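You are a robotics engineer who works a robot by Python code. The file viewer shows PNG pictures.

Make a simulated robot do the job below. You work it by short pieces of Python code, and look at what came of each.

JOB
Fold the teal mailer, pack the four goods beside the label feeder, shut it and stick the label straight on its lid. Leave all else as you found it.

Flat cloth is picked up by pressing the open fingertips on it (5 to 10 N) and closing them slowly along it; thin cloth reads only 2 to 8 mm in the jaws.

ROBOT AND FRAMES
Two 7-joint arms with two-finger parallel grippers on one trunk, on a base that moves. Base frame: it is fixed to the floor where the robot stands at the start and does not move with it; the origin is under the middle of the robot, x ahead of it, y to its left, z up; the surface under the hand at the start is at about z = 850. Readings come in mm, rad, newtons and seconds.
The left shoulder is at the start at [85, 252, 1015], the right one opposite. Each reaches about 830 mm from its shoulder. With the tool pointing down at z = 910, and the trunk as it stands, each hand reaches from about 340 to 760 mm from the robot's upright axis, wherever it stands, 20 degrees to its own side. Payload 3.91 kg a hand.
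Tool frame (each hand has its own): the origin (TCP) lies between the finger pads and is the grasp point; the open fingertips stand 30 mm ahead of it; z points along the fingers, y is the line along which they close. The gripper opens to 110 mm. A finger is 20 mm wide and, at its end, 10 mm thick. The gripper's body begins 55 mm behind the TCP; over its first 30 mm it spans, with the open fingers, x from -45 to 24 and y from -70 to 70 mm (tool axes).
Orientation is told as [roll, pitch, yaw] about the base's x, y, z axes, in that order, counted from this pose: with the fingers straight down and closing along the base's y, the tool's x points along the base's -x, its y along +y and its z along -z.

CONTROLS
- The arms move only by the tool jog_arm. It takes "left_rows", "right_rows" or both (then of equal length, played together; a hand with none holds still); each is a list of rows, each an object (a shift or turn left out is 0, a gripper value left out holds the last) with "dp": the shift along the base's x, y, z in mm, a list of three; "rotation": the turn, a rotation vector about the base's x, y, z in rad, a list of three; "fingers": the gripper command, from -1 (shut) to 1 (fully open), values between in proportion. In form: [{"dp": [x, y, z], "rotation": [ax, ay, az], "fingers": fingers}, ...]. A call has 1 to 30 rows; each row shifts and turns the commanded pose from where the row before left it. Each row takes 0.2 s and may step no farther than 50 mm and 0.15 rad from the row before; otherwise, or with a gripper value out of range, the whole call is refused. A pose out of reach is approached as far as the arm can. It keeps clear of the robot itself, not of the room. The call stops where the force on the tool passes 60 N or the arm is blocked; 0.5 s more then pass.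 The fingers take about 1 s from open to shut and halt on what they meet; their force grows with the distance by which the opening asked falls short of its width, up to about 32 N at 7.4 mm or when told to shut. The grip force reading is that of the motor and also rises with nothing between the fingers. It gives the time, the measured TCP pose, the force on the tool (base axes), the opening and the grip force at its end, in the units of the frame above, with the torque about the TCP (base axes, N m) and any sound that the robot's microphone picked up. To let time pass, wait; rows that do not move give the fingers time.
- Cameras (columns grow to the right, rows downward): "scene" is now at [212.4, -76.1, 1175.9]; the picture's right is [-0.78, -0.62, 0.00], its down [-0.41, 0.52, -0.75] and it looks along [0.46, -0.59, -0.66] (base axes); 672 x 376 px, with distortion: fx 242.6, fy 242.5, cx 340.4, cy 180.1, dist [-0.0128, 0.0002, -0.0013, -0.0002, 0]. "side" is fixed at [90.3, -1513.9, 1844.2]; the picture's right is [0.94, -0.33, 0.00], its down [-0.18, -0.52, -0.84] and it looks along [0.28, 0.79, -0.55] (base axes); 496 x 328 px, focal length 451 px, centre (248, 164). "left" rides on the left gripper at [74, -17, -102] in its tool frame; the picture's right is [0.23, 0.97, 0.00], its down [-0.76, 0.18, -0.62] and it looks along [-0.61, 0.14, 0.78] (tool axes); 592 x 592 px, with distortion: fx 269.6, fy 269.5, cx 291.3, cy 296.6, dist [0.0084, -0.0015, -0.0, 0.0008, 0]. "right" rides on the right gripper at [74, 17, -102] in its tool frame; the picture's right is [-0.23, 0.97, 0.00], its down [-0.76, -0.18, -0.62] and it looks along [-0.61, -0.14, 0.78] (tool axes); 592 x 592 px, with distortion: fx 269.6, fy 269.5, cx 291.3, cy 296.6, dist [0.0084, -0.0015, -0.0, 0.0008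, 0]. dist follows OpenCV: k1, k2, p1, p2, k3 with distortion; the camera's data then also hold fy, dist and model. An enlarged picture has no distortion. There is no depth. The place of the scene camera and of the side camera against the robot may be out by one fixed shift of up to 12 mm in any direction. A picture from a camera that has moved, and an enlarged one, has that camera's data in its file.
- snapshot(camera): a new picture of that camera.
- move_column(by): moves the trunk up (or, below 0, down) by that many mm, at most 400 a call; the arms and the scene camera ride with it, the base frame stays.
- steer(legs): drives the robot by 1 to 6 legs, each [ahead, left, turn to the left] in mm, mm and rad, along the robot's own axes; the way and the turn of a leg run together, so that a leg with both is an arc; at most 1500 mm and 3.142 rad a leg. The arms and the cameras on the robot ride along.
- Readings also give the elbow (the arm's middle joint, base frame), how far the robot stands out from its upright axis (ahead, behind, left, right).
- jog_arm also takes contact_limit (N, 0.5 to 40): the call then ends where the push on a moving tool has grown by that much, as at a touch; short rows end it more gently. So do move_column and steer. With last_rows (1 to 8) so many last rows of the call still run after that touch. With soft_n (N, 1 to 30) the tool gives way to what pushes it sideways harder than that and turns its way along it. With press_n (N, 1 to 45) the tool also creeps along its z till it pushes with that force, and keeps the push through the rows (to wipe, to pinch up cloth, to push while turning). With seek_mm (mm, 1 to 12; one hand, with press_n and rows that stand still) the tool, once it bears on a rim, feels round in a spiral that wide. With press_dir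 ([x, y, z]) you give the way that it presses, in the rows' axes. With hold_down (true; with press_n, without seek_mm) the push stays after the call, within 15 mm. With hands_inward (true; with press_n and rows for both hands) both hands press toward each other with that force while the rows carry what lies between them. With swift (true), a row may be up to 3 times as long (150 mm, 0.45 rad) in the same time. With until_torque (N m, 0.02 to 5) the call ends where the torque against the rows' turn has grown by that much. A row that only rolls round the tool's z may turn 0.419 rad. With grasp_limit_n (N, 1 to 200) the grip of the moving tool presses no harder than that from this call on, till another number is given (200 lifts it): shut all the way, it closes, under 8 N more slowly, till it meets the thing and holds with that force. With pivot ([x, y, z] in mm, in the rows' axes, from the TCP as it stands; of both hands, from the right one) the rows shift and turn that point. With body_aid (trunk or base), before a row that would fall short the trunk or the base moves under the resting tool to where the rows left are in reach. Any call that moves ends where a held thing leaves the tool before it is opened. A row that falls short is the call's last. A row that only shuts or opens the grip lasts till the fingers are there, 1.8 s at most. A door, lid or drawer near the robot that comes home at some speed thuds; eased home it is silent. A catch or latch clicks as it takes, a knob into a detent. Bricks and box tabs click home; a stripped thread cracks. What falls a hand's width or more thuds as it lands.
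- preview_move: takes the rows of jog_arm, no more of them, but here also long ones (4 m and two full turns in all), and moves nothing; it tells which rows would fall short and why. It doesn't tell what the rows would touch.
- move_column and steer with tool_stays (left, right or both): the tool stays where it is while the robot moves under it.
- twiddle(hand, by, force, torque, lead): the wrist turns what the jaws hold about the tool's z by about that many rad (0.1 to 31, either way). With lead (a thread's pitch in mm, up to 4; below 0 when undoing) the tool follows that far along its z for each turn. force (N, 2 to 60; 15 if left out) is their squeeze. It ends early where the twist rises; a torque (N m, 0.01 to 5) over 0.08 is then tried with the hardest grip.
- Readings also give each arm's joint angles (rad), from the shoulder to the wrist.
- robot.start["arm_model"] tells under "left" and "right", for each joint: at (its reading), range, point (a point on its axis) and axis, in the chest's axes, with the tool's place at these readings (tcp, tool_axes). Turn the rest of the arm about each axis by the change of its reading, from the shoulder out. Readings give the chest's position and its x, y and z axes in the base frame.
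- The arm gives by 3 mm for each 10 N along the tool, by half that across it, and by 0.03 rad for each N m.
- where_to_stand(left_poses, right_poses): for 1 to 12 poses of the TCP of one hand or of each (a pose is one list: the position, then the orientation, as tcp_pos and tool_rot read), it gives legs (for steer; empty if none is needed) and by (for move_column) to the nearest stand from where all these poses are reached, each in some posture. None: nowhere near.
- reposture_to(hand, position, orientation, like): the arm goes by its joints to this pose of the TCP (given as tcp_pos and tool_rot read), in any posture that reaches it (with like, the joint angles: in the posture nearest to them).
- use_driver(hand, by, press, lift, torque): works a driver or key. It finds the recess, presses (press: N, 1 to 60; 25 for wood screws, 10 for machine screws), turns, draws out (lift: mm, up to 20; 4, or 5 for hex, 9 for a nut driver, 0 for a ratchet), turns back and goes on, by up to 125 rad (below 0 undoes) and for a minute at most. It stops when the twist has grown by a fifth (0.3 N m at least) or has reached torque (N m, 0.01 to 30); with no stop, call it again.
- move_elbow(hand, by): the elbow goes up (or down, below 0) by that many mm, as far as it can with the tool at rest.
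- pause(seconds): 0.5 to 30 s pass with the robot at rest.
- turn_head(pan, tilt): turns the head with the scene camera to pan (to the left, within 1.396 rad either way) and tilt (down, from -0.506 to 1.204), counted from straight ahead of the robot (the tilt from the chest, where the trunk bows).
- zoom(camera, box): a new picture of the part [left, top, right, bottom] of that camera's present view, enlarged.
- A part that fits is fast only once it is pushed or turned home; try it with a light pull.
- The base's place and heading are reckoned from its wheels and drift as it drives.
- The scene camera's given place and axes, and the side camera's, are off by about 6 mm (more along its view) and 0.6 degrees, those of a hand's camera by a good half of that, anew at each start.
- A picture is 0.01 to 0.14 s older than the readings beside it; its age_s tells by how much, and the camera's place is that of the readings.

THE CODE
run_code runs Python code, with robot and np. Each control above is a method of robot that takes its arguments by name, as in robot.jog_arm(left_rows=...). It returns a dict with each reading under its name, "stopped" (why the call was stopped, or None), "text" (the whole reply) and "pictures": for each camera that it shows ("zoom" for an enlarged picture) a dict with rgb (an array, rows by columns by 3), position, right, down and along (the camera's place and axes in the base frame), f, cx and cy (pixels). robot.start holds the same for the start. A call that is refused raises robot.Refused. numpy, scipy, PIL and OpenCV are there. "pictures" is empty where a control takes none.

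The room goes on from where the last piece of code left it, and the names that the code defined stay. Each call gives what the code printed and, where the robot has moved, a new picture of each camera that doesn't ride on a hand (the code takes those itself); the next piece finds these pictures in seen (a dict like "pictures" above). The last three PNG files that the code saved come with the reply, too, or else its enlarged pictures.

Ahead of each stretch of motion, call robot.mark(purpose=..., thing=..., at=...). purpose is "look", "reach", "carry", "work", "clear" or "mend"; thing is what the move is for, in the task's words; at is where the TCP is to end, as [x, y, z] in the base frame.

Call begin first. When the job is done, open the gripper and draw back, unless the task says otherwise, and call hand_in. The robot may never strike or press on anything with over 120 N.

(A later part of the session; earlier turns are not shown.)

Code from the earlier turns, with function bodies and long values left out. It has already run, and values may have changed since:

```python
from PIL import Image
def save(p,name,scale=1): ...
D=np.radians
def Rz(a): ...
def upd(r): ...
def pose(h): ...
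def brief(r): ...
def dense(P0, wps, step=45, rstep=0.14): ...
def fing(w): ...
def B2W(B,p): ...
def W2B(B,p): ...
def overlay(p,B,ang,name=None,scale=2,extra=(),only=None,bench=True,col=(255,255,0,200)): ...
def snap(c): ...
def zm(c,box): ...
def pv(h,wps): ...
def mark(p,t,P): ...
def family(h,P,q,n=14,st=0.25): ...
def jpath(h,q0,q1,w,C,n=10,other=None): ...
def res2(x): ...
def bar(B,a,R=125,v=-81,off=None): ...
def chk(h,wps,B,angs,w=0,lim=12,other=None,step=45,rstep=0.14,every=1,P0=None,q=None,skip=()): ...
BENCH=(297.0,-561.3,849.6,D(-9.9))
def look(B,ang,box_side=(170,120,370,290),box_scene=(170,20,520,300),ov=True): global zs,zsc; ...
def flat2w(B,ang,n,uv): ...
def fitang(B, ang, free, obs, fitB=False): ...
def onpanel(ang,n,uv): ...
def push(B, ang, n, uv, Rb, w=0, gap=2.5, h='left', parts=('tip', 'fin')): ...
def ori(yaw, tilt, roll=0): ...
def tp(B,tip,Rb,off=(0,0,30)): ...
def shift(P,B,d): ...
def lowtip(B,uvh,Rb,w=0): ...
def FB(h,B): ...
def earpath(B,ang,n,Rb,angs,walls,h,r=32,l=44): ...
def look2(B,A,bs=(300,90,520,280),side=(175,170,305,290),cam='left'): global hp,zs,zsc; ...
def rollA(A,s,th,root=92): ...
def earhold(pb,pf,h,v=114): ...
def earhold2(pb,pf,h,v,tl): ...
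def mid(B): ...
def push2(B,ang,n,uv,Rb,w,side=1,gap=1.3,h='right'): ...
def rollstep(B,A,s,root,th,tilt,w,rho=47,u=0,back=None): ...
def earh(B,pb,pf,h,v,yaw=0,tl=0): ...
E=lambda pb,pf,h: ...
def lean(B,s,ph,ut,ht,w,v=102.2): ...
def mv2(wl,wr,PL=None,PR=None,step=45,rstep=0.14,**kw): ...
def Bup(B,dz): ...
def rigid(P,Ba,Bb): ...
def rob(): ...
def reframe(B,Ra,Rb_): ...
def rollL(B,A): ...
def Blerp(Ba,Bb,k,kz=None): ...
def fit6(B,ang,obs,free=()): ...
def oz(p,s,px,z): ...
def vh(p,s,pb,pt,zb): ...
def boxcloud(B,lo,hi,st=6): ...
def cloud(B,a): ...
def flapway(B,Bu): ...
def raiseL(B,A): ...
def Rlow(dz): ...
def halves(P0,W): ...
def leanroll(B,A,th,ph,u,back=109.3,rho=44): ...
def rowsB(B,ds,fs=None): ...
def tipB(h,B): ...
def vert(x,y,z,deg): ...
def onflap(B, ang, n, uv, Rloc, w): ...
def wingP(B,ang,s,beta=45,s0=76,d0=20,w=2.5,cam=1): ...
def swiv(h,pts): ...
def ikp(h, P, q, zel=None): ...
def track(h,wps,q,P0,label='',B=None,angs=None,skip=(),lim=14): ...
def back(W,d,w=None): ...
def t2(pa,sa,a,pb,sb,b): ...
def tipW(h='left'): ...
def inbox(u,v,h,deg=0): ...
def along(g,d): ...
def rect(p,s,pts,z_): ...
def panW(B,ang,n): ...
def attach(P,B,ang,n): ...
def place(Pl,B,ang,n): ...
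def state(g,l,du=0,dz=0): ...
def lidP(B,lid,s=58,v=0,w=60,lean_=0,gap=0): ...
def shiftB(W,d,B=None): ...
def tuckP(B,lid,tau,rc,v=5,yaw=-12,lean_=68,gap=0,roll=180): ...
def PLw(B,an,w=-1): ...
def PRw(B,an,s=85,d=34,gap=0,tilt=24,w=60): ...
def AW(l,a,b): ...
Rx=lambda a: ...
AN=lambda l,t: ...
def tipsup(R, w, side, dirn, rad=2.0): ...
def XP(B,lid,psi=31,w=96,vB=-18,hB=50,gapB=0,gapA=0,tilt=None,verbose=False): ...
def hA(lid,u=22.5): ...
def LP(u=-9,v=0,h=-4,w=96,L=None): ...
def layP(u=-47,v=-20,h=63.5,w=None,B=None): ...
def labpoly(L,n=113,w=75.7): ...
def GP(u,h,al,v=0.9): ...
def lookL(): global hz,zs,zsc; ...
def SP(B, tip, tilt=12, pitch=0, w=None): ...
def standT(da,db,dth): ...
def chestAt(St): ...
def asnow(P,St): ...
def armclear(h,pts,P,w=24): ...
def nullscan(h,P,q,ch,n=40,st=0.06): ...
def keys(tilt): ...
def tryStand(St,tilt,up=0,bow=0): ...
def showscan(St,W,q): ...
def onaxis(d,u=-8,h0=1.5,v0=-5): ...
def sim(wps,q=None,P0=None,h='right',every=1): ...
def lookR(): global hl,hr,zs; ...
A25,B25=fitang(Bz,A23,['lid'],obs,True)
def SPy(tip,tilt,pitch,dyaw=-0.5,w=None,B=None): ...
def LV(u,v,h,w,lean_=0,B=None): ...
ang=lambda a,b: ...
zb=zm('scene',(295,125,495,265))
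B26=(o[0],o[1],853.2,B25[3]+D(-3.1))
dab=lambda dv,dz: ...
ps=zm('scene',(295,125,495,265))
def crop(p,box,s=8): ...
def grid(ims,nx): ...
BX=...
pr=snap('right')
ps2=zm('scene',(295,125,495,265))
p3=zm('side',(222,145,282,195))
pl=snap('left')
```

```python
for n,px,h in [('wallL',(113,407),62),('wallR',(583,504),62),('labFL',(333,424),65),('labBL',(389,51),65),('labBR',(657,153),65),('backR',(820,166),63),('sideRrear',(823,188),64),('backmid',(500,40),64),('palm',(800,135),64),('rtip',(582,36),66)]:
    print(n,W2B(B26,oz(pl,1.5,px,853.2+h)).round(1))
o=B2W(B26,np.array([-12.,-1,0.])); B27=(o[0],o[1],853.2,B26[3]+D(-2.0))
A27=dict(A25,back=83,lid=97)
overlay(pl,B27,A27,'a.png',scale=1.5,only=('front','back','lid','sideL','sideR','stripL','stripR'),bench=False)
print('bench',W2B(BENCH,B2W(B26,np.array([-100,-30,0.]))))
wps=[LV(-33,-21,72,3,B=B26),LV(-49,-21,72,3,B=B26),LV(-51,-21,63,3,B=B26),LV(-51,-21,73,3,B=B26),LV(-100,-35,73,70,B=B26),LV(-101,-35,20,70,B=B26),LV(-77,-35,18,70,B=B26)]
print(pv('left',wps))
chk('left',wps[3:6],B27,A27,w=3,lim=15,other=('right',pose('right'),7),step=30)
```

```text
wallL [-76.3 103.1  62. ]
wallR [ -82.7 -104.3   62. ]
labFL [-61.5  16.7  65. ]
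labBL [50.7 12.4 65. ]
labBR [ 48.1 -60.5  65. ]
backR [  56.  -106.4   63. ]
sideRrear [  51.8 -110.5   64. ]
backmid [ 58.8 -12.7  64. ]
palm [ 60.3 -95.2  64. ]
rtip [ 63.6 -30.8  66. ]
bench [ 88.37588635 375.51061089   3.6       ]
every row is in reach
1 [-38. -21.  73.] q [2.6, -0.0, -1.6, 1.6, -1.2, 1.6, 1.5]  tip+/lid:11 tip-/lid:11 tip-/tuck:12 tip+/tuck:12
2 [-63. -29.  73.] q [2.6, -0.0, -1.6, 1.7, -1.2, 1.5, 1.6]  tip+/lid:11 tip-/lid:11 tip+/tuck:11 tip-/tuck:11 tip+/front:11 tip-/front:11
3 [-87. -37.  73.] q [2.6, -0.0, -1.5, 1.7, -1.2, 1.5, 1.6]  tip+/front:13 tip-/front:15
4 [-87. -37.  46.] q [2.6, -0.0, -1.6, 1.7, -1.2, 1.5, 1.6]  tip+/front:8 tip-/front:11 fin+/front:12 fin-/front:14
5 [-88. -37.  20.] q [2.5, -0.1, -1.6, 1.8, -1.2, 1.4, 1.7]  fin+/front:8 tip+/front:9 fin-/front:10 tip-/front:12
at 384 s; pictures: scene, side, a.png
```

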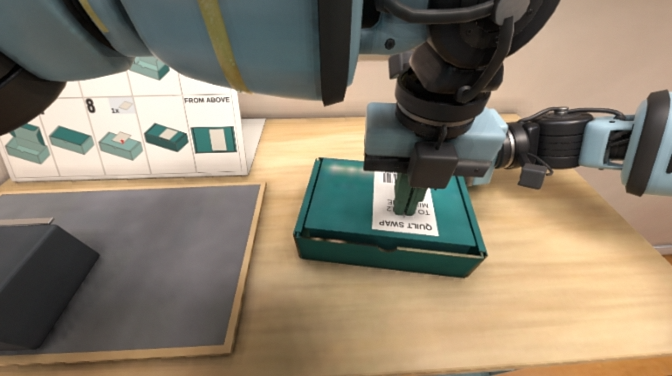

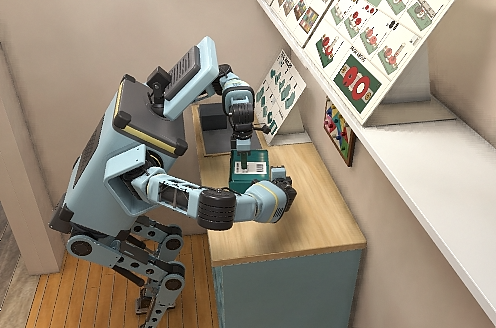

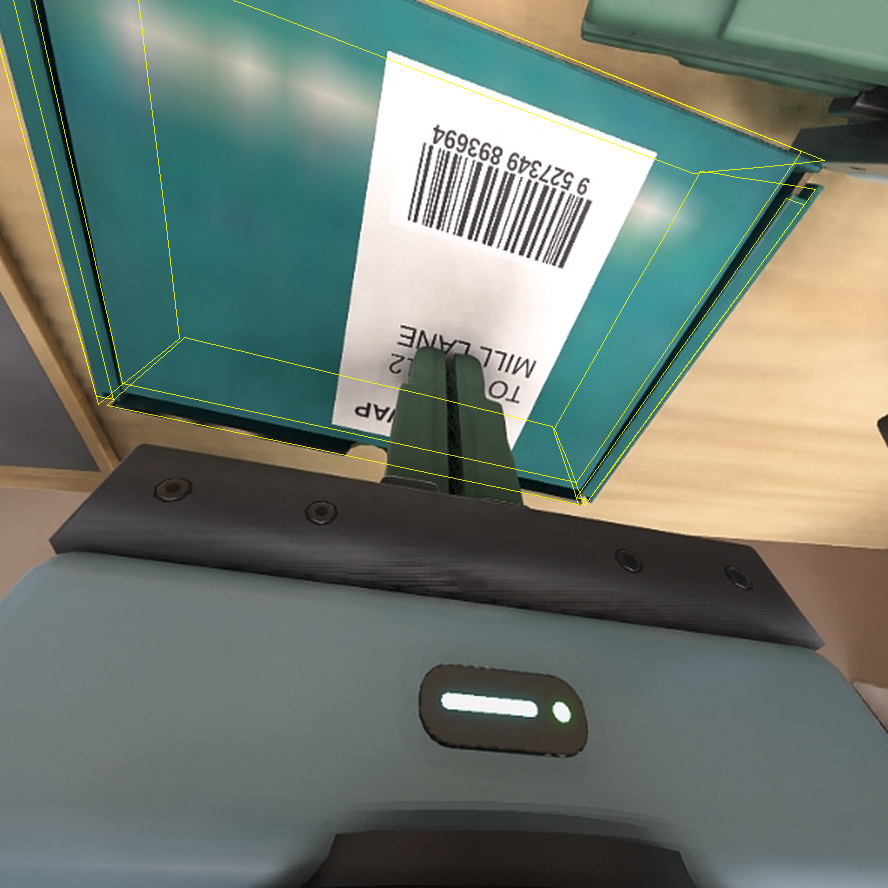

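```python
mark('work','label',LV(-51,-21,64,3,B=B26))
r=brief(robot.jog_arm(left_rows=rowsB(B26,[(0,0,9),(-16,0,2),(-2,0,-4),(0,0,-6),(0,0,0)])))
tipB('left',B26)
mark('mend','mailer',LV(-101,-35,20,70,B=B26))
r=brief(robot.jog_arm(left_rows=rowsB(B26,[(0,0,10),(-23,-7,3),(-24,-7,0),(-3,0,-6),(0,0,-24),(2,0,-24)],[None,fing(70),None,None,None,None])))
tipB('left',B26); tipB('right',B26)
pl=snap('left'); save(pl,'a.png',1.5)
ps2=zm('scene',(295,145,495,285)); save(ps2,'b.png')
p3=zm('side',(215,145,275,195)); save(p3,'c.png',1.5)
```

```text
t 384.6 stopped: None
  left [496.4, -212.7, 948.6] [0.002, 0.011, 2.837] F [0.6, 0.5, 8.5] T [0.06, 0.03, -0.02] w 2.3 g 0.0 el [537.5, 94.4, 1134.2] q [2.56, -0.02, -1.57, 1.61, -1.21, 1.54, 1.49]
  right [608.4, -289.3, 914.8] [1.365, -0.002, -0.254] F [0.3, 0.3, -0.2] T [-0.05, 0.01, -0.01] w 7.1 g 0.0 el [308.1, -601.7, 1074.3] q [2.56, 0.94, -2.27, 1.81, 0.3, 0.73, 2.74]
  > left joints allow a turn about the tool's z of: [4.538, -1.571]
left tip [-52.3 -21.3  65.4] palm edge [-29.7 -21.1 150.7] F [0.4 0.7 8.5] T [ 0.05  0.05 -0.02] w 2.3
t 386.2 stopped: None
  left [445.3, -211.4, 903.3] [0.0, 0.007, 2.836] F [0.3, -0.1, -0.8] T [0.0, 0.03, 0.0] w 69.6 g 0.0 el [536.0, 81.8, 1127.3] q [2.54, -0.05, -1.63, 1.78, -1.24, 1.43, 1.66]
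  right [608.8, -289.5, 914.5] [1.365, -0.002, -0.254] F [0.5, 0.2, -0.4] T [0.01, 0.02, 0.0] w 7.1 g 0.1 el [311.5, -602.7, 1075.2] q [2.56, 0.94, -2.27, 1.81, 0.3, 0.73, 2.74]
  > left joints allow a turn about the tool's z of: [4.712, -1.396]
left tip [-101.5  -35.6   20.1] palm edge [-78.6 -35.5 105.3] F [ 0.3 -0.  -0.8] T [-0.01  0.03  0.  ] w 69.6
right tip [ 76.2 -30.9  55.2] palm edge [  57.3 -115.3   72.5] F [ 0.4  0.3 -0.4] T [0.   0.02 0.  ] w 7.1
at 386 s; pictures: scene, side, a.png, b.png, c.png
```

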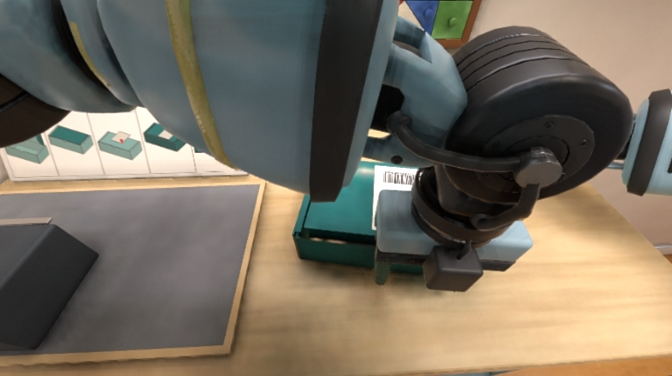

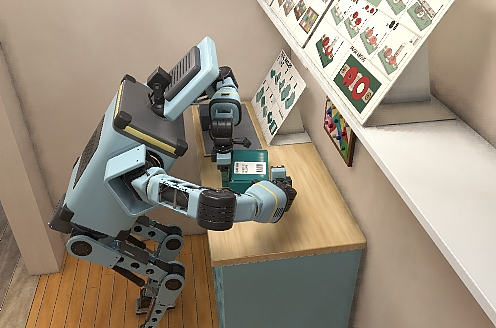

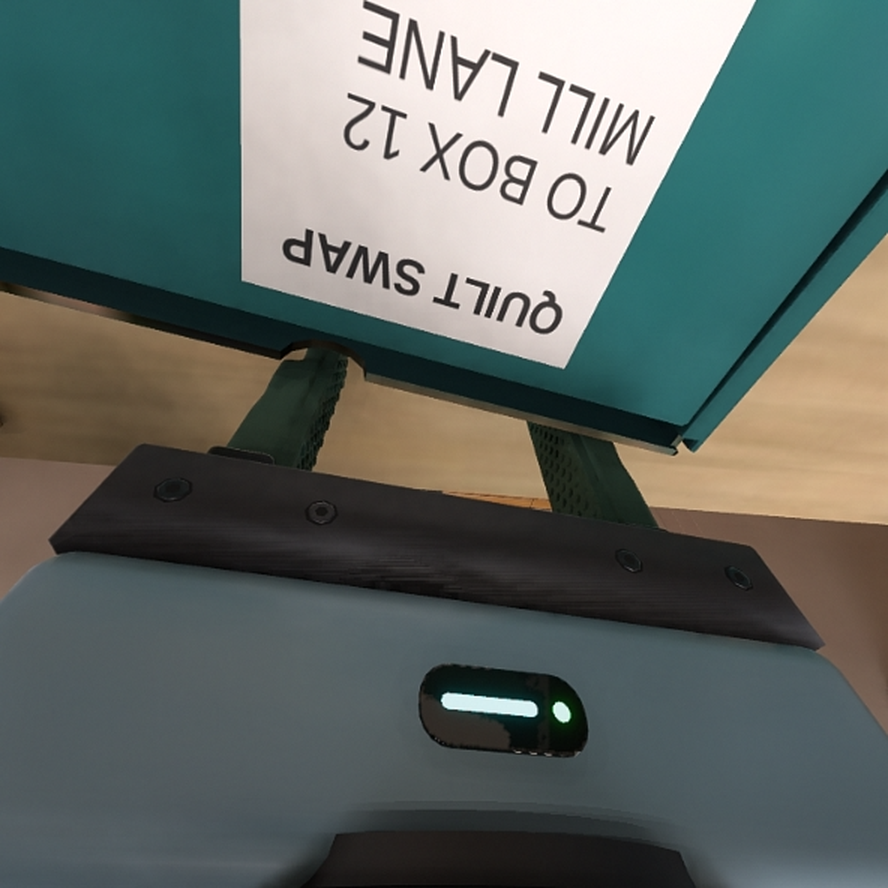

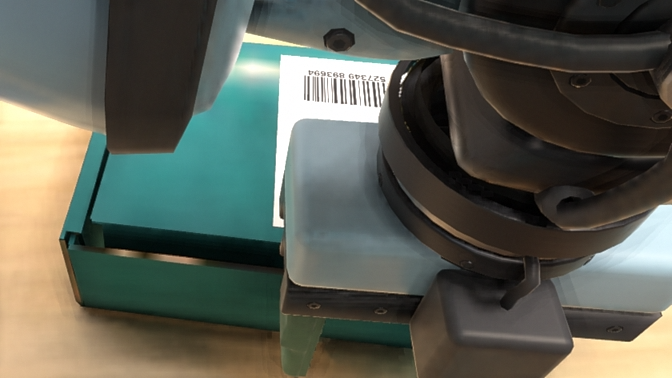

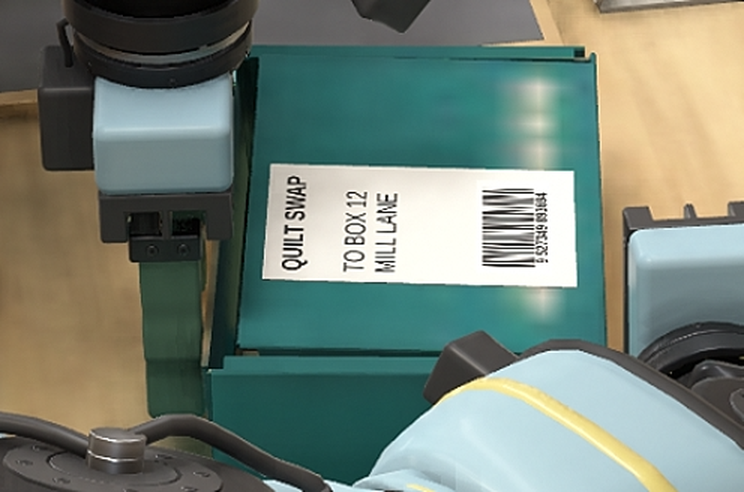

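```python
mark('mend','mailer',LV(-79,-35,20,70,B=B26))
r=brief(robot.jog_arm(left_rows=rowsB(B26,[(4,0,0)]*3+[(2,0,0)]*5),contact_limit=7))
tipB('left',B26); tipB('right',B26)
pl=snap('left'); save(pl,'a.png',1.5)
ps2=zm('scene',(285,175,375,265)); save(ps2,'b.png')
p3=zm('side',(215,145,275,195)); save(p3,'c.png',1.5)
```

```text
t 388.2 stopped: None
  left [466.8, -218.7, 904.0] [0.0, 0.007, 2.836] F [-5.8, 0.9, -0.5] T [0.03, -0.03, 0.03] w 69.6 g 0.1 el [540.4, 78.3, 1122.5] q [2.52, -0.06, -1.63, 1.71, -1.25, 1.45, 1.6]
  right [611.3, -291.6, 914.5] [1.364, -0.005, -0.264] F [5.3, -1.2, 0.3] T [0.0, 0.01, -0.16] w 7.1 g 0.1 el [311.5, -602.7, 1075.2] q [2.56, 0.94, -2.27, 1.81, 0.3, 0.72, 2.74]
  > left joints allow a turn about the tool's z of: [4.538, -1.571]
left tip [-78.8 -36.   20.8] palm edge [-55.9 -35.9 106. ] F [-5.8 -0.9 -0.5] T [ 0.04 -0.02  0.03] w 69.6
right tip [ 79.5 -32.1  55.1] palm edge [  59.8 -116.3   72.5] F [5.4 0.5 0.3] T [-0.    0.01 -0.16] w 7.1
at 388 s; pictures: scene, side, a.png, b.png, c.png
```

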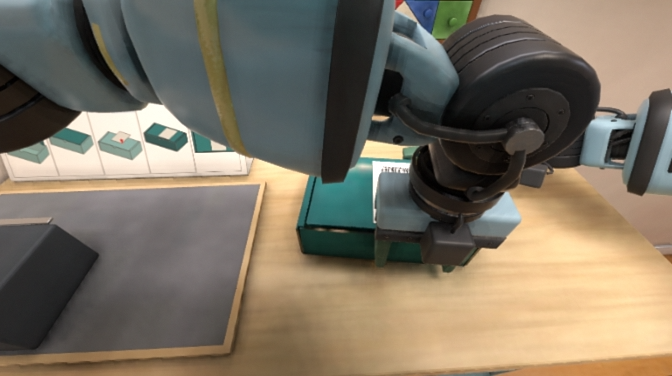

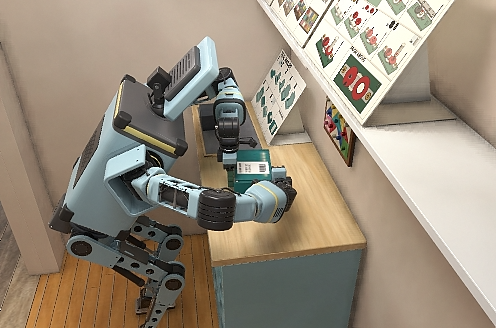

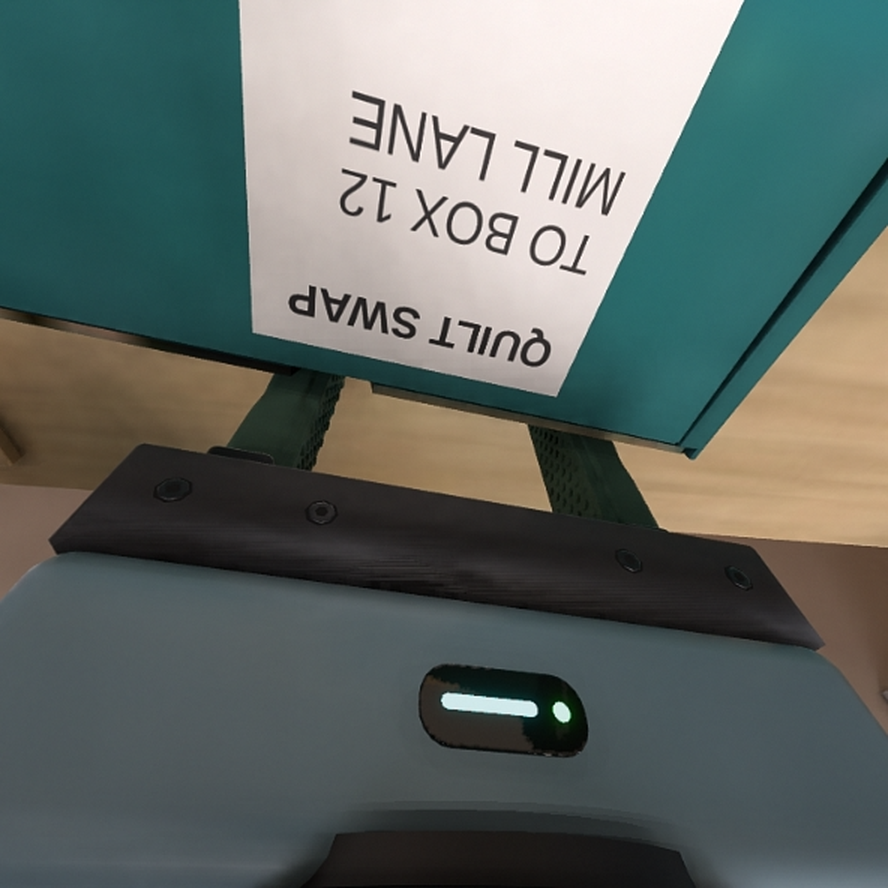

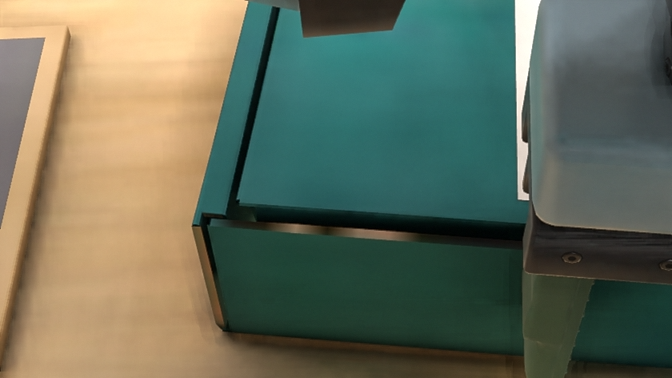

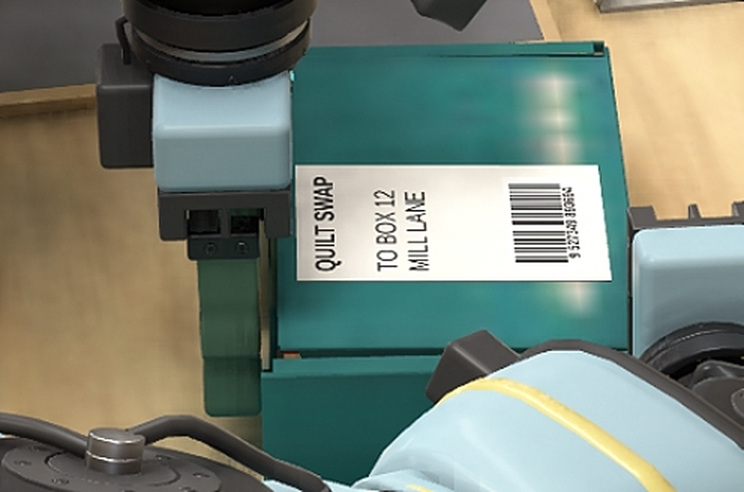

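```python
o=B2W(B26,np.array([-1.5,0,0.])); B28=(o[0],o[1],853.2,B26[3])
PRn=pose('right')
def RW(d,w=None,step=None):
    q=(PRn[0]+Rz(B26[3])@np.array(d,float),PRn[1],w)
    return q+((step,) if step else ())
wl=[LV(-88,-36,21,70,B=B26)+(5,),LV(-100,-30,50,None,B=B26)+(33,),LV(-115,10,100,110,B=B26)+(35,),LV(-125,110,135,110,B=B26)+(36,),LV(-128,140,140,110,B=B26)+(16,)]
wr=[RW((1,-1,0),7,3),RW((8,-10,8),7,14),RW((10,-50,50),7,30),RW((0,-110,90),110,37),RW((-25,-160,100),110,30)]
print(pv('left',wl)); print(pv('right',wr))
chk('left',wl,B28,A25,w=70,lim=25,other=('right',PRn,7))
chk('right',wr,B28,A25,w=7,lim=25)
print(len(dense(pose('left'),wl,45,0.14)),len(dense(PRn,wr,45,0.14)))
```

```text
every row is in reach
right hand would fall short: row 5 (row 5: joint 1, 7 at its end (1 is at the shoulder); short by 40.0 mm and 0.0 rad; another posture of the arm reaches the last pose; with body_aid the robot looks for a place from which the rows are in reach)
1 [-82. -36.  21.] q [2.5, -0.1, -1.6, 1.7, -1.2, 1.4, 1.6]  fin+/front:3 fin-/front:4 tip+/front:5 tip-/front:5 fin+/tuck:10 fin-/tuck:10
2 [-86. -36.  21.] q [2.5, -0.1, -1.6, 1.7, -1.2, 1.4, 1.6]  fin+/front:8 fin-/front:8 tip+/front:10 tip-/front:10 fin+/tuck:14 fin-/tuck:14
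3 [-98. -30.  50.] q [2.6, -0.0, -1.6, 1.8, -1.2, 1.5, 1.6]  tip-/front:21 tip+/front:21 fin+/front:24 fin-/front:24
4 [-106.  -10.   75.] q [2.6, 0.0, -1.5, 1.8, -1.1, 1.5, 1.6]  
5 [-113.   10.  100.] q [2.6, 0.1, -1.5, 1.8, -1.1, 1.6, 1.6]  
6 [-117.   43.  112.] q [2.7, 0.2, -1.5, 1.9, -1.1, 1.6, 1.6]  
7 [-120.   77.  123.] q [2.7, 0.3, -1.4, 2.0, -1.0, 1.6, 1.6]  
8 [-123.  110.  135.] q [2.7, 0.4, -1.4, 2.0, -1.0, 1.7, 1.6]  
9 [-125.  125.  138.] q [2.7, 0.4, -1.4, 2.1, -1.0, 1.7, 1.5]  
10 [-126.  140.  140.] q [2.7, 0.5, -1.4, 2.1, -1.0, 1.7, 1.5]  
1 [ 82. -33.  55.] q [2.6, 0.9, -2.3, 1.8, 0.3, 0.7, 2.7]  tip+/lid:5 tip+/back:5 fin+/back:5 fin+/lid:5 fin-/back:5 tip-/back:5
2 [ 89. -42.  63.] q [2.6, 0.9, -2.3, 1.8, 0.3, 0.8, 2.8]  tip-/back:12 fin-/lid:12 fin-/back:12 tip-/lid:13 tip+/back:13 tip+/lid:13
3 [ 90. -62.  84.] q [2.7, 1.0, -2.3, 1.8, 0.3, 0.8, 2.8]  tip-/back:15 tip-/lid:15 fin-/back:16 fin-/lid:16 fin-/wingR:18 fin-/sideR:18
4 [ 91. -82. 105.] q [2.7, 1.0, -2.3, 1.8, 0.2, 0.9, 2.9]  
5 [  86. -112.  125.] q [2.8, 1.1, -2.4, 1.8, 0.2, 0.9, 3.0]  tip-/sideR:22 tip-/stripR:24 tip-/back:24 tip-/eBR:24
6 [  81. -142.  145.] q [2.9, 1.1, -2.5, 1.7, 0.2, 1.0, 3.0]  
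7 [  69. -167.  150.] q [2.9, 1.2, -2.5, 1.7, 0.1, 1.1, 3.0] ERR18 
8 [  56. -192.  155.] q [2.9, 1.2, -2.5, 1.7, 0.1, 1.2, 3.0] ERR35 
10 8
at 388 s; pictures: scene, side
```

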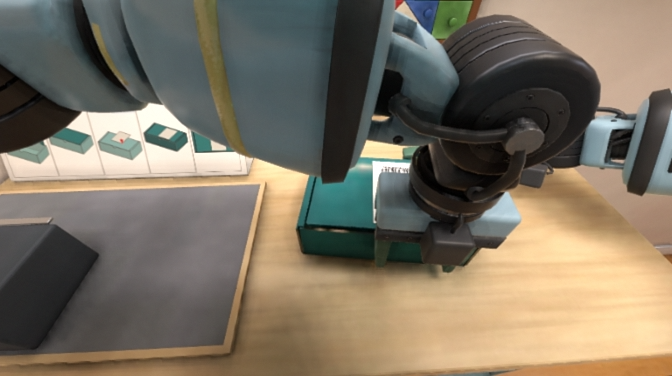

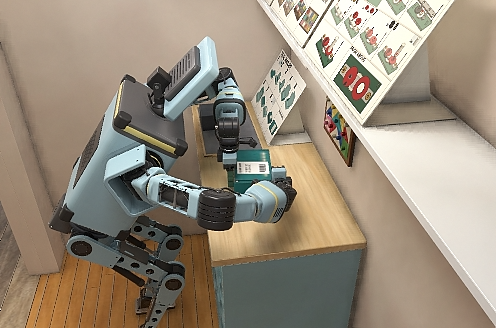

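```python
for tilt,pitch in [(35,0),(35,20),(35,-20),(12,25),(12,-25)]:
    wr=[RW((1,-1,0),7,3),RW((8,-10,8),7,14),SPy((98,-85,100),12+(tilt-12)*0.3,pitch*0.3,w=7)+(32,),SPy((90,-160,150),12+(tilt-12)*0.75,pitch*0.75,w=110)+(35,),SPy((70,-210,160),tilt,pitch,w=110)+(28,)]
    print(tilt,pitch,pv('right',wr)[:200])
    chk('right',wr,B28,A25,w=7,lim=25,every=10)
```

```text
35 0 right hand would fall short: row 4, 5 (row 4: joint 1, 3, 7 at its end (1 is at the shoulder); short by 60.0 mm and 0.122 rad; another posture of the arm reaches the last pose; with body_aid the robot
1 [ 82. -33.  55.] q [2.6, 0.9, -2.3, 1.8, 0.3, 0.7, 2.7]  tip+/lid:5 tip+/back:5 fin+/back:5 fin+/lid:5 fin-/back:5 tip-/back:5
2 [ 89. -42.  63.] q [2.6, 0.9, -2.3, 1.8, 0.3, 0.8, 2.8]  tip-/back:12 fin-/lid:12 fin-/back:12 tip-/lid:13 tip+/back:13 tip+/lid:13
4 [ 95. -83. 100.] q [2.8, 1.0, -2.4, 1.7, 0.2, 0.9, 3.0]  
7 [  91. -158.  150.] q [2.9, 0.9, -2.5, 1.5, 0.1, 1.2, 3.0] ERR72 
9 [  74. -209.  160.] q [2.9, 1.0, -2.5, 1.4, -0.0, 1.4, 3.0] ERR112 
35 20 right hand would fall short: row 4, 5 (row 4: joint 1, 7 at its end (1 is at the shoulder); short by 45.0 mm and 0.122 rad; another posture of the arm reaches the last pose; with body_aid the robot lo
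1 [ 82. -33.  55.] q [2.6, 0.9, -2.3, 1.8, 0.3, 0.7, 2.7]  tip+/lid:5 tip+/back:5 fin+/back:5 fin+/lid:5 fin-/back:5 tip-/back:5
2 [ 89. -42.  63.] q [2.6, 0.9, -2.3, 1.8, 0.3, 0.8, 2.8]  tip-/back:12 fin-/lid:12 fin-/back:12 tip-/lid:13 tip+/back:13 tip+/lid:13
4 [ 95. -83. 100.] q [2.8, 1.0, -2.4, 1.8, 0.1, 0.8, 2.9]  
7 [  91. -158.  150.] q [2.9, 1.1, -2.4, 1.7, -0.2, 1.0, 3.0] ERR48 
9 [  74. -209.  160.] q [2.9, 1.3, -2.3, 1.7, -0.3, 1.1, 3.0] ERR81 
35 -20 right hand would fall short: row 4, 5 (row 4: joint 3, 7 at its end (1 is at the shoulder); short by 80.0 mm and 0.227 rad; another posture of the arm reaches the last pose; with body_aid the robot lo
1 [ 82. -33.  55.] q [2.6, 0.9, -2.3, 1.8, 0.3, 0.7, 2.7]  tip+/lid:5 tip+/back:5 fin+/back:5 fin+/lid:5 fin-/back:5 tip-/back:5
2 [ 89. -42.  63.] q [2.6, 0.9, -2.3, 1.8, 0.3, 0.8, 2.8]  tip-/back:12 fin-/lid:12 fin-/back:12 tip-/lid:13 tip+/back:13 tip+/lid:13
4 [ 95. -83. 100.] q [2.9, 0.9, -2.5, 1.7, 0.3, 0.9, 3.0]  
7 [  91. -158.  150.] q [2.9, 1.0, -2.5, 1.6, 0.2, 1.2, 3.0] ERR115 
9 [  74. -209.  160.] q [2.9, 1.0, -2.5, 1.4, -0.0, 1.5, 3.0] ERR160 
12 25 every row is in reach
1 [ 82. -33.  55.] q [2.6, 0.9, -2.3, 1.8, 0.3, 0.7, 2.7]  tip+/lid:5 tip+/back:5 fin+/back:5 fin+/lid:5 fin-/back:5 tip-/back:5
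2 [ 89. -42.  63.] q [2.6, 0.9, -2.3, 1.8, 0.3, 0.8, 2.8]  tip-/back:12 fin-/lid:12 fin-/back:12 tip-/lid:13 tip+/back:13 tip+/lid:13
4 [ 95. -83. 100.] q [2.7, 1.0, -2.3, 1.8, 0.2, 0.8, 2.8]  
7 [  91. -158.  150.] q [2.9, 1.2, -2.3, 1.7, 0.1, 1.0, 2.8]  
9 [  74. -209.  160.] q [2.9, 1.4, -2.3, 1.7, -0.1, 1.1, 2.8]  
12 -25 right hand would fall short: row 4, 5 (row 4: joint 3, 7 at its end (1 is at the shoulder); short by 53.0 mm and 0.122 rad; another posture of the arm reaches the last pose; with body_aid the robot lo
1 [ 82. -33.  55.] q [2.6, 0.9, -2.3, 1.8, 0.3, 0.7, 2.7]  tip+/lid:5 tip+/back:5 fin+/back:5 fin+/lid:5 fin-/back:5 tip-/back:5
2 [ 89. -42.  63.] q [2.6, 0.9, -2.3, 1.8, 0.3, 0.8, 2.8]  tip-/back:12 fin-/lid:12 fin-/back:12 tip-/lid:13 tip+/back:13 tip+/lid:13
4 [ 95. -83. 100.] q [2.7, 1.0, -2.4, 1.7, 0.3, 0.9, 3.0]  
7 [  91. -158.  150.] q [2.8, 1.0, -2.5, 1.6, 0.4, 1.2, 3.0] ERR75 
9 [  74. -209.  160.] q [2.8, 1.1, -2.5, 1.5, 0.4, 1.4, 3.0] ERR130
at 388 s; pictures: scene, side
```

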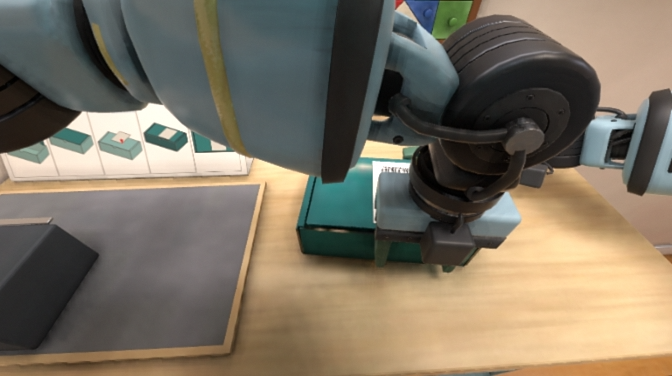

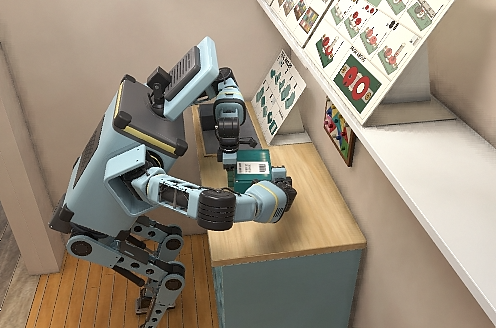

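```python
tilt,pitch=12,32
wr=[RW((1,-1,0),7,3),RW((9,-10,8),7,16),SPy((102,-85,100),12,pitch*0.3,w=7)+(32,),SPy((96,-160,150),12,pitch*0.75,w=110)+(35,),SPy((76,-215,160),tilt,pitch,w=110)+(24,)]
t=pv('right',wr); print(t)
assert t.startswith('every')
sim(wr,every=3)
mark('clear','mailer',wl[-1])
r=mv2(wl,wr)
tipB('left',B26); tipB('right',B26)
ps=zm('scene',(290,130,500,280)); save(ps,'a.png',1.5)
pl=snap('left'); save(pl,'b.png',1.5)
pr=snap('right'); save(pr,'c.png',1.5)
```

```text
every row is in reach
Traceback (most recent call last):
  File "code259", line 5, in <module>
    sim(wr,every=3)
    ~~~^^^^^^^^^^^^
  File "code212", line 9, in sim
    q,e,pts=ik(h,P[:2],q); c=armclear(h,pts,P)
                             ~~~~~~~~^^^^^^^^^
  File "code207", line 3, in armclear
    d=dists(h,P[:2],w,CL,pts); d={k_:v for k_,v in d.items() if k_.startswith(('wrist','fore','elb'))}; k=min(d,key=d.get); return d[k],k
  File "code18", line 22, in dists
    out={}; gb=gboxes(h,w); C=dict(C)
                              ~~~~^^^
ValueError: dictionary update sequence element #0 has length 3; 2 is required
at 388 s; pictures: scene, side
```

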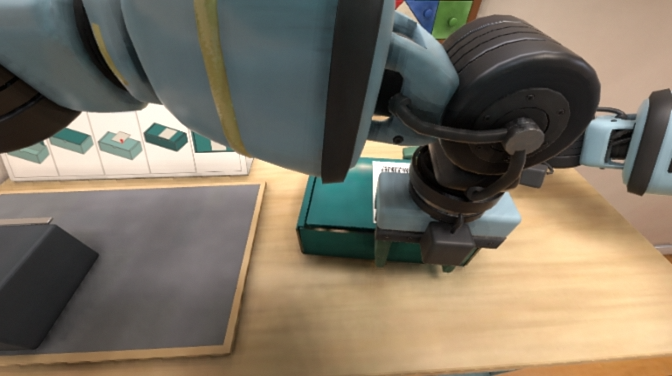

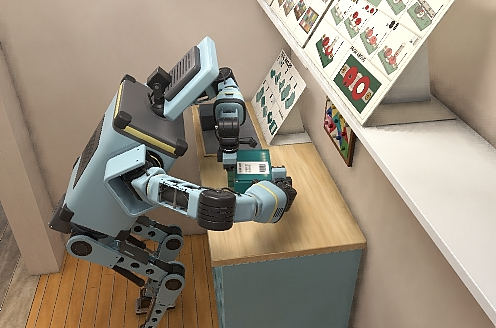

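```python
CL=cloud(B28,A25)
sim(wr,every=2); print(); sim(wl,h='left',every=3)
chk('right',wr,B28,A25,w=7,lim=20)
```

```text
0 [267. 348.  59.] 0 [2.56, 0.94, -2.27, 1.8, 0.31, 0.72, 2.74] el [ 20. -37. 225.] 42 wrist/bench
2 [275. 317.  85.] 0 [2.63, 0.99, -2.29, 1.76, 0.25, 0.79, 2.75] el [  3. -48. 234.] 68 wrist/bench
4 [273. 272. 120.] 0 [2.74, 1.1, -2.3, 1.75, 0.16, 0.87, 2.72] el [-30. -68. 237.] 102 wrist/bench
6 [265. 222. 154.] 0 [2.84, 1.21, -2.3, 1.72, 0.06, 0.97, 2.68] el [-65. -85. 232.] 133 wrist/bench
8 [248. 187. 160.] 0 [2.89, 1.31, -2.31, 1.72, -0.01, 1.04, 2.65] el [-93. -98. 217.] 140 wrist/bench

0 [104. 367.  25.] 0 [2.52, -0.05, -1.63, 1.72, -1.24, 1.45, 1.61] el [127. 674. 273.] 117 wrist/front
3 [ 84. 396.  79.] 0 [2.61, 0.03, -1.54, 1.81, -1.15, 1.52, 1.64] el [118. 703. 302.] 169 fore/sideL
6 [ 81. 484. 127.] 0 [2.66, 0.3, -1.45, 1.98, -1.04, 1.62, 1.59] el [104. 791. 318.] 180 elb/label
9 [ 84. 548. 144.] 0 [2.67, 0.49, -1.41, 2.07, -1.0, 1.68, 1.52] el [ 84. 852. 313.] 174 elb/label
1 [ 82. -33.  55.] q [2.6, 0.9, -2.3, 1.8, 0.3, 0.7, 2.7]  tip+/lid:5 tip+/back:5 fin+/back:5 fin+/lid:5 fin-/back:5 tip-/back:5
2 [ 90. -42.  63.] q [2.6, 0.9, -2.3, 1.8, 0.3, 0.8, 2.8]  tip-/back:13 fin-/lid:13 fin-/back:13 tip-/lid:14 tip+/back:14 tip+/lid:14
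3 [ 95. -62.  82.] q [2.6, 1.0, -2.3, 1.8, 0.3, 0.8, 2.8]  tip-/back:19 tip-/lid:19 fin-/back:20 fin-/lid:20
4 [ 99. -83. 100.] q [2.7, 1.0, -2.3, 1.8, 0.2, 0.8, 2.7]  
5 [  98. -108.  117.] q [2.7, 1.1, -2.3, 1.7, 0.2, 0.9, 2.7]  
6 [  98. -133.  133.] q [2.8, 1.2, -2.3, 1.7, 0.1, 0.9, 2.7]  
7 [  97. -158.  150.] q [2.8, 1.2, -2.3, 1.7, 0.1, 1.0, 2.7]  
8 [  91. -176.  153.] q [2.9, 1.3, -2.3, 1.7, 0.0, 1.0, 2.7]  
9 [  86. -195.  157.] q [2.9, 1.3, -2.3, 1.7, -0.0, 1.0, 2.6]  
10 [  80. -214.  160.] q [2.9, 1.4, -2.3, 1.7, -0.0, 1.1, 2.6]
at 388 s; pictures: none, as the robot has not moved
```

```python
mark('clear','mailer',wl[-1])
r=mv2(wl,wr)
tipB('left',B26); tipB('right',B26)
ps=zm('scene',(290,130,500,280)); save(ps,'a.png',1.5)
pl=snap('left'); save(pl,'b.png',1.5)
pr=snap('right'); save(pr,'c.png',1.5)
```

```text
t 390.7 stopped: None
  left [474.0, -36.8, 1022.7] [0.001, 0.003, 2.828] F [0.1, 0.0, 0.4] T [0.01, 0.03, 0.0] w 109.7 g 0.0 el [530.9, 264.2, 1158.7] q [2.66, 0.49, -1.4, 2.08, -1.01, 1.69, 1.52]
  right [549.2, -461.5, 1018.8] [1.356, -0.553, -0.256] F [0.1, -0.9, -0.5] T [0.0, 0.0, -0.02] w 109.5 g 0.2 el [172.8, -645.4, 1042.2] q [2.7, 1.4, -2.04, 1.72, -0.13, 1.09, 2.7]
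  > left joints allow a turn about the tool's z of: [4.712, -1.222]
  > right joints allow a turn about the tool's z of: [0.349, -5.76]
left tip [-127.4  139.4  139.5] palm edge [-104.2  139.4  224.6] F [0.1 0.  0.4] T [0.   0.03 0.  ] w 109.7
right tip [  75.2 -212.7  160.2] palm edge [  50.2 -297.3  163.2] F [ 0.4 -0.8 -0.5] T [ 0.    0.   -0.02] w 109.5
at 391 s; pictures: scene, side, a.png, b.png, c.png
```

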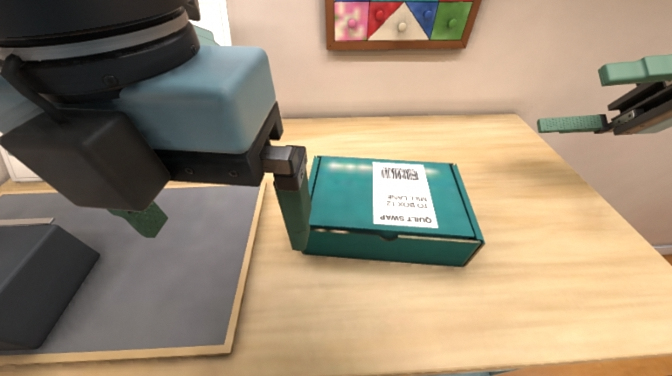

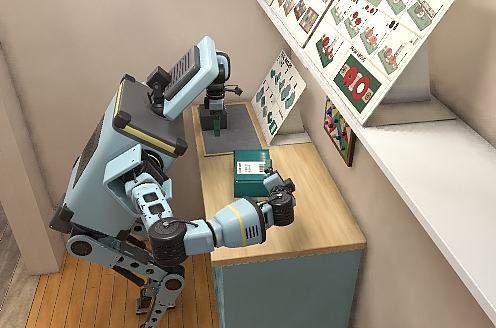

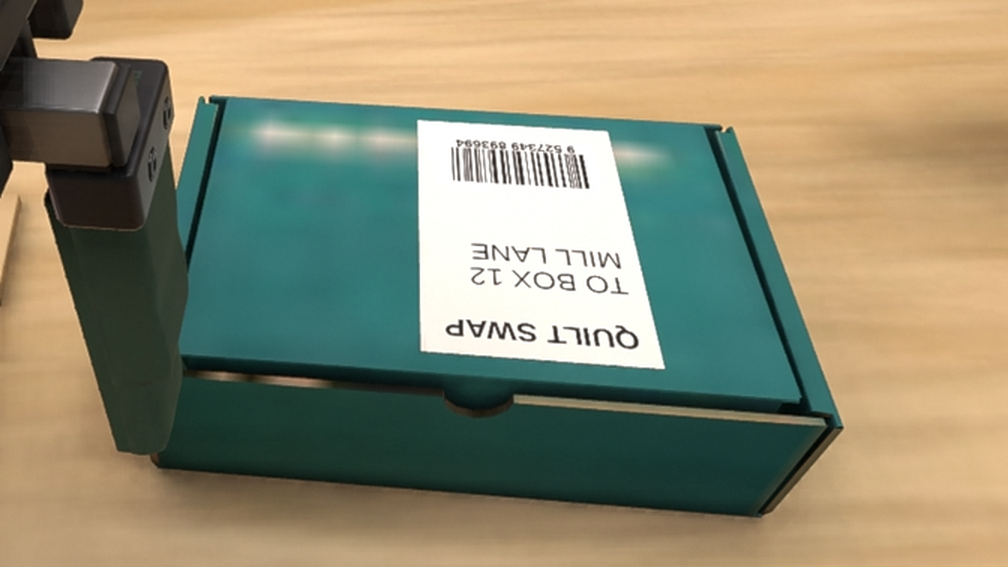

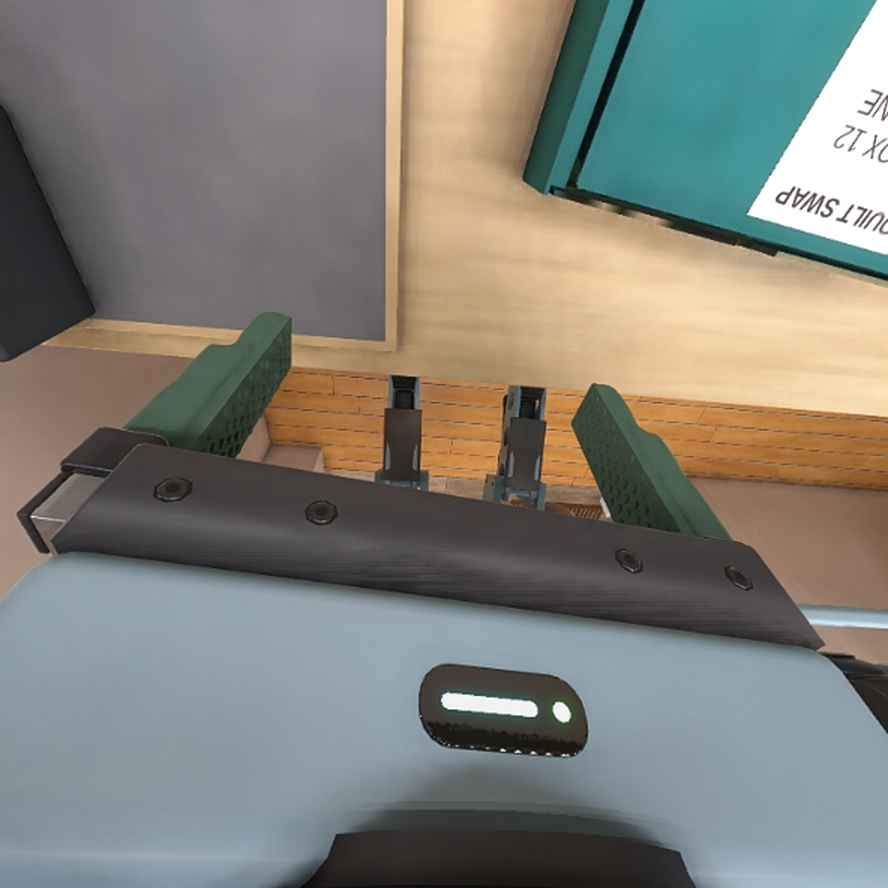

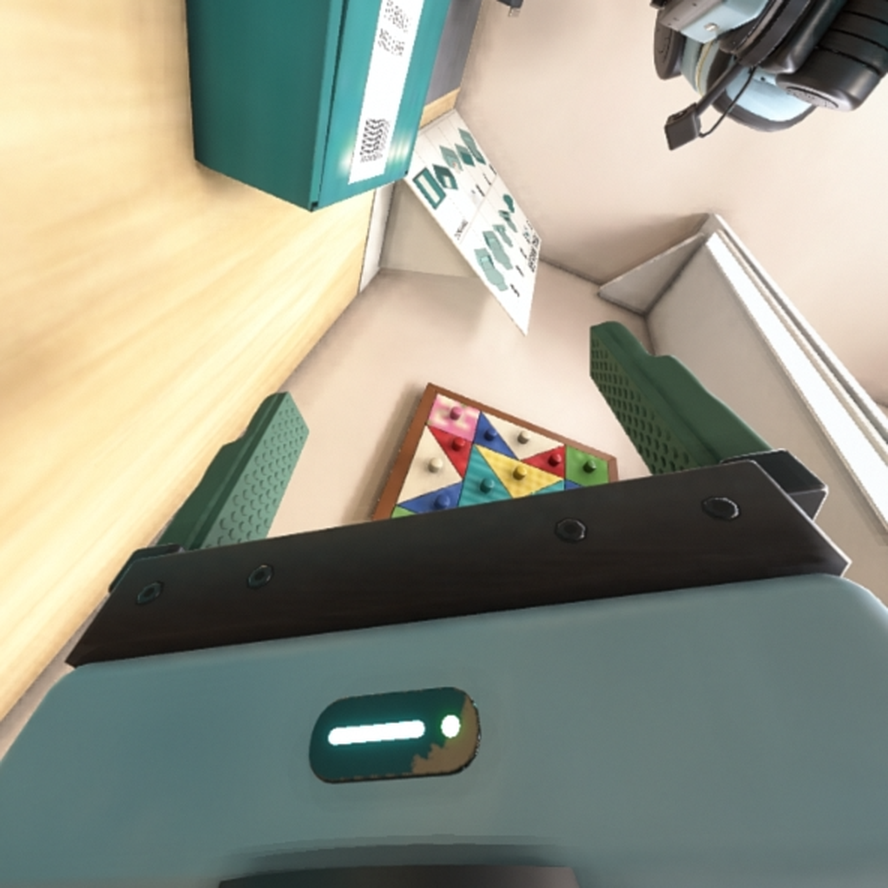

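```python
r=robot.pause(seconds=3); upd(r); print(r['stopped'],[l for l in r['text'].split('\n') if 'sound' in l or 'hear' in l])
ps3=zm('scene',(290,130,500,280)); save(ps3,'a.png',1.5)
print('change',np.abs(np.asarray(ps3['rgb']).astype(float)-np.asarray(ps['rgb']).astype(float)).mean())
z=853.2+65
g=lambda px:W2B(B26,oz(ps3,1.5,px,z))
lab=[g(p) for p in [(420,350),(664,369),(608,131),(417,121)]]
lid=[g(p) for p in [(183,355),(801,400),(706,128),(224,101)]]
print(np.round(lab,1)); print(np.round(lid,1))
print('label front/back',ang(lab[0],lab[1]),ang(lab[3],lab[2]),'lid front/back',ang(lid[0],lid[1]),ang(lid[3],lid[2]))
print('label sides',[np.degrees(np.arctan2((b-a)[1],(b-a)[0])) for a,b in ((lab[0],lab[3]),(lab[1],lab[2]))],'lid right side',np.degrees(np.arctan2((lid[2]-lid[1])[1],(lid[2]-lid[1])[0])))
save(zm('right',(160,0,320,160)),'b.png',1.4)
save(zm('side',(190,55,320,205)),'c.png',2)
```

```text
None []
change 2.3819562547241118
[[-54.9  15.3  65. ]
 [-55.3 -60.4  65. ]
 [ 55.4 -59.7  65. ]
 [ 54.7  15.7  65. ]]
[[-63.3  89.7  65. ]
 [-62.9 -99.6  65. ]
 [ 60.7 -98.8  65. ]
 [ 60.1  94.5  65. ]]
label front/back -0.31290035851323234 0.533960325774061 lid front/back 0.13117763551383307 0.16561951113302678
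label sides [np.float64(0.21388230954499468), np.float64(0.36286097502022413)] lid right side 0.3892294298227048
at 394 s; pictures: scene, side, a.png, b.png, c.png
```

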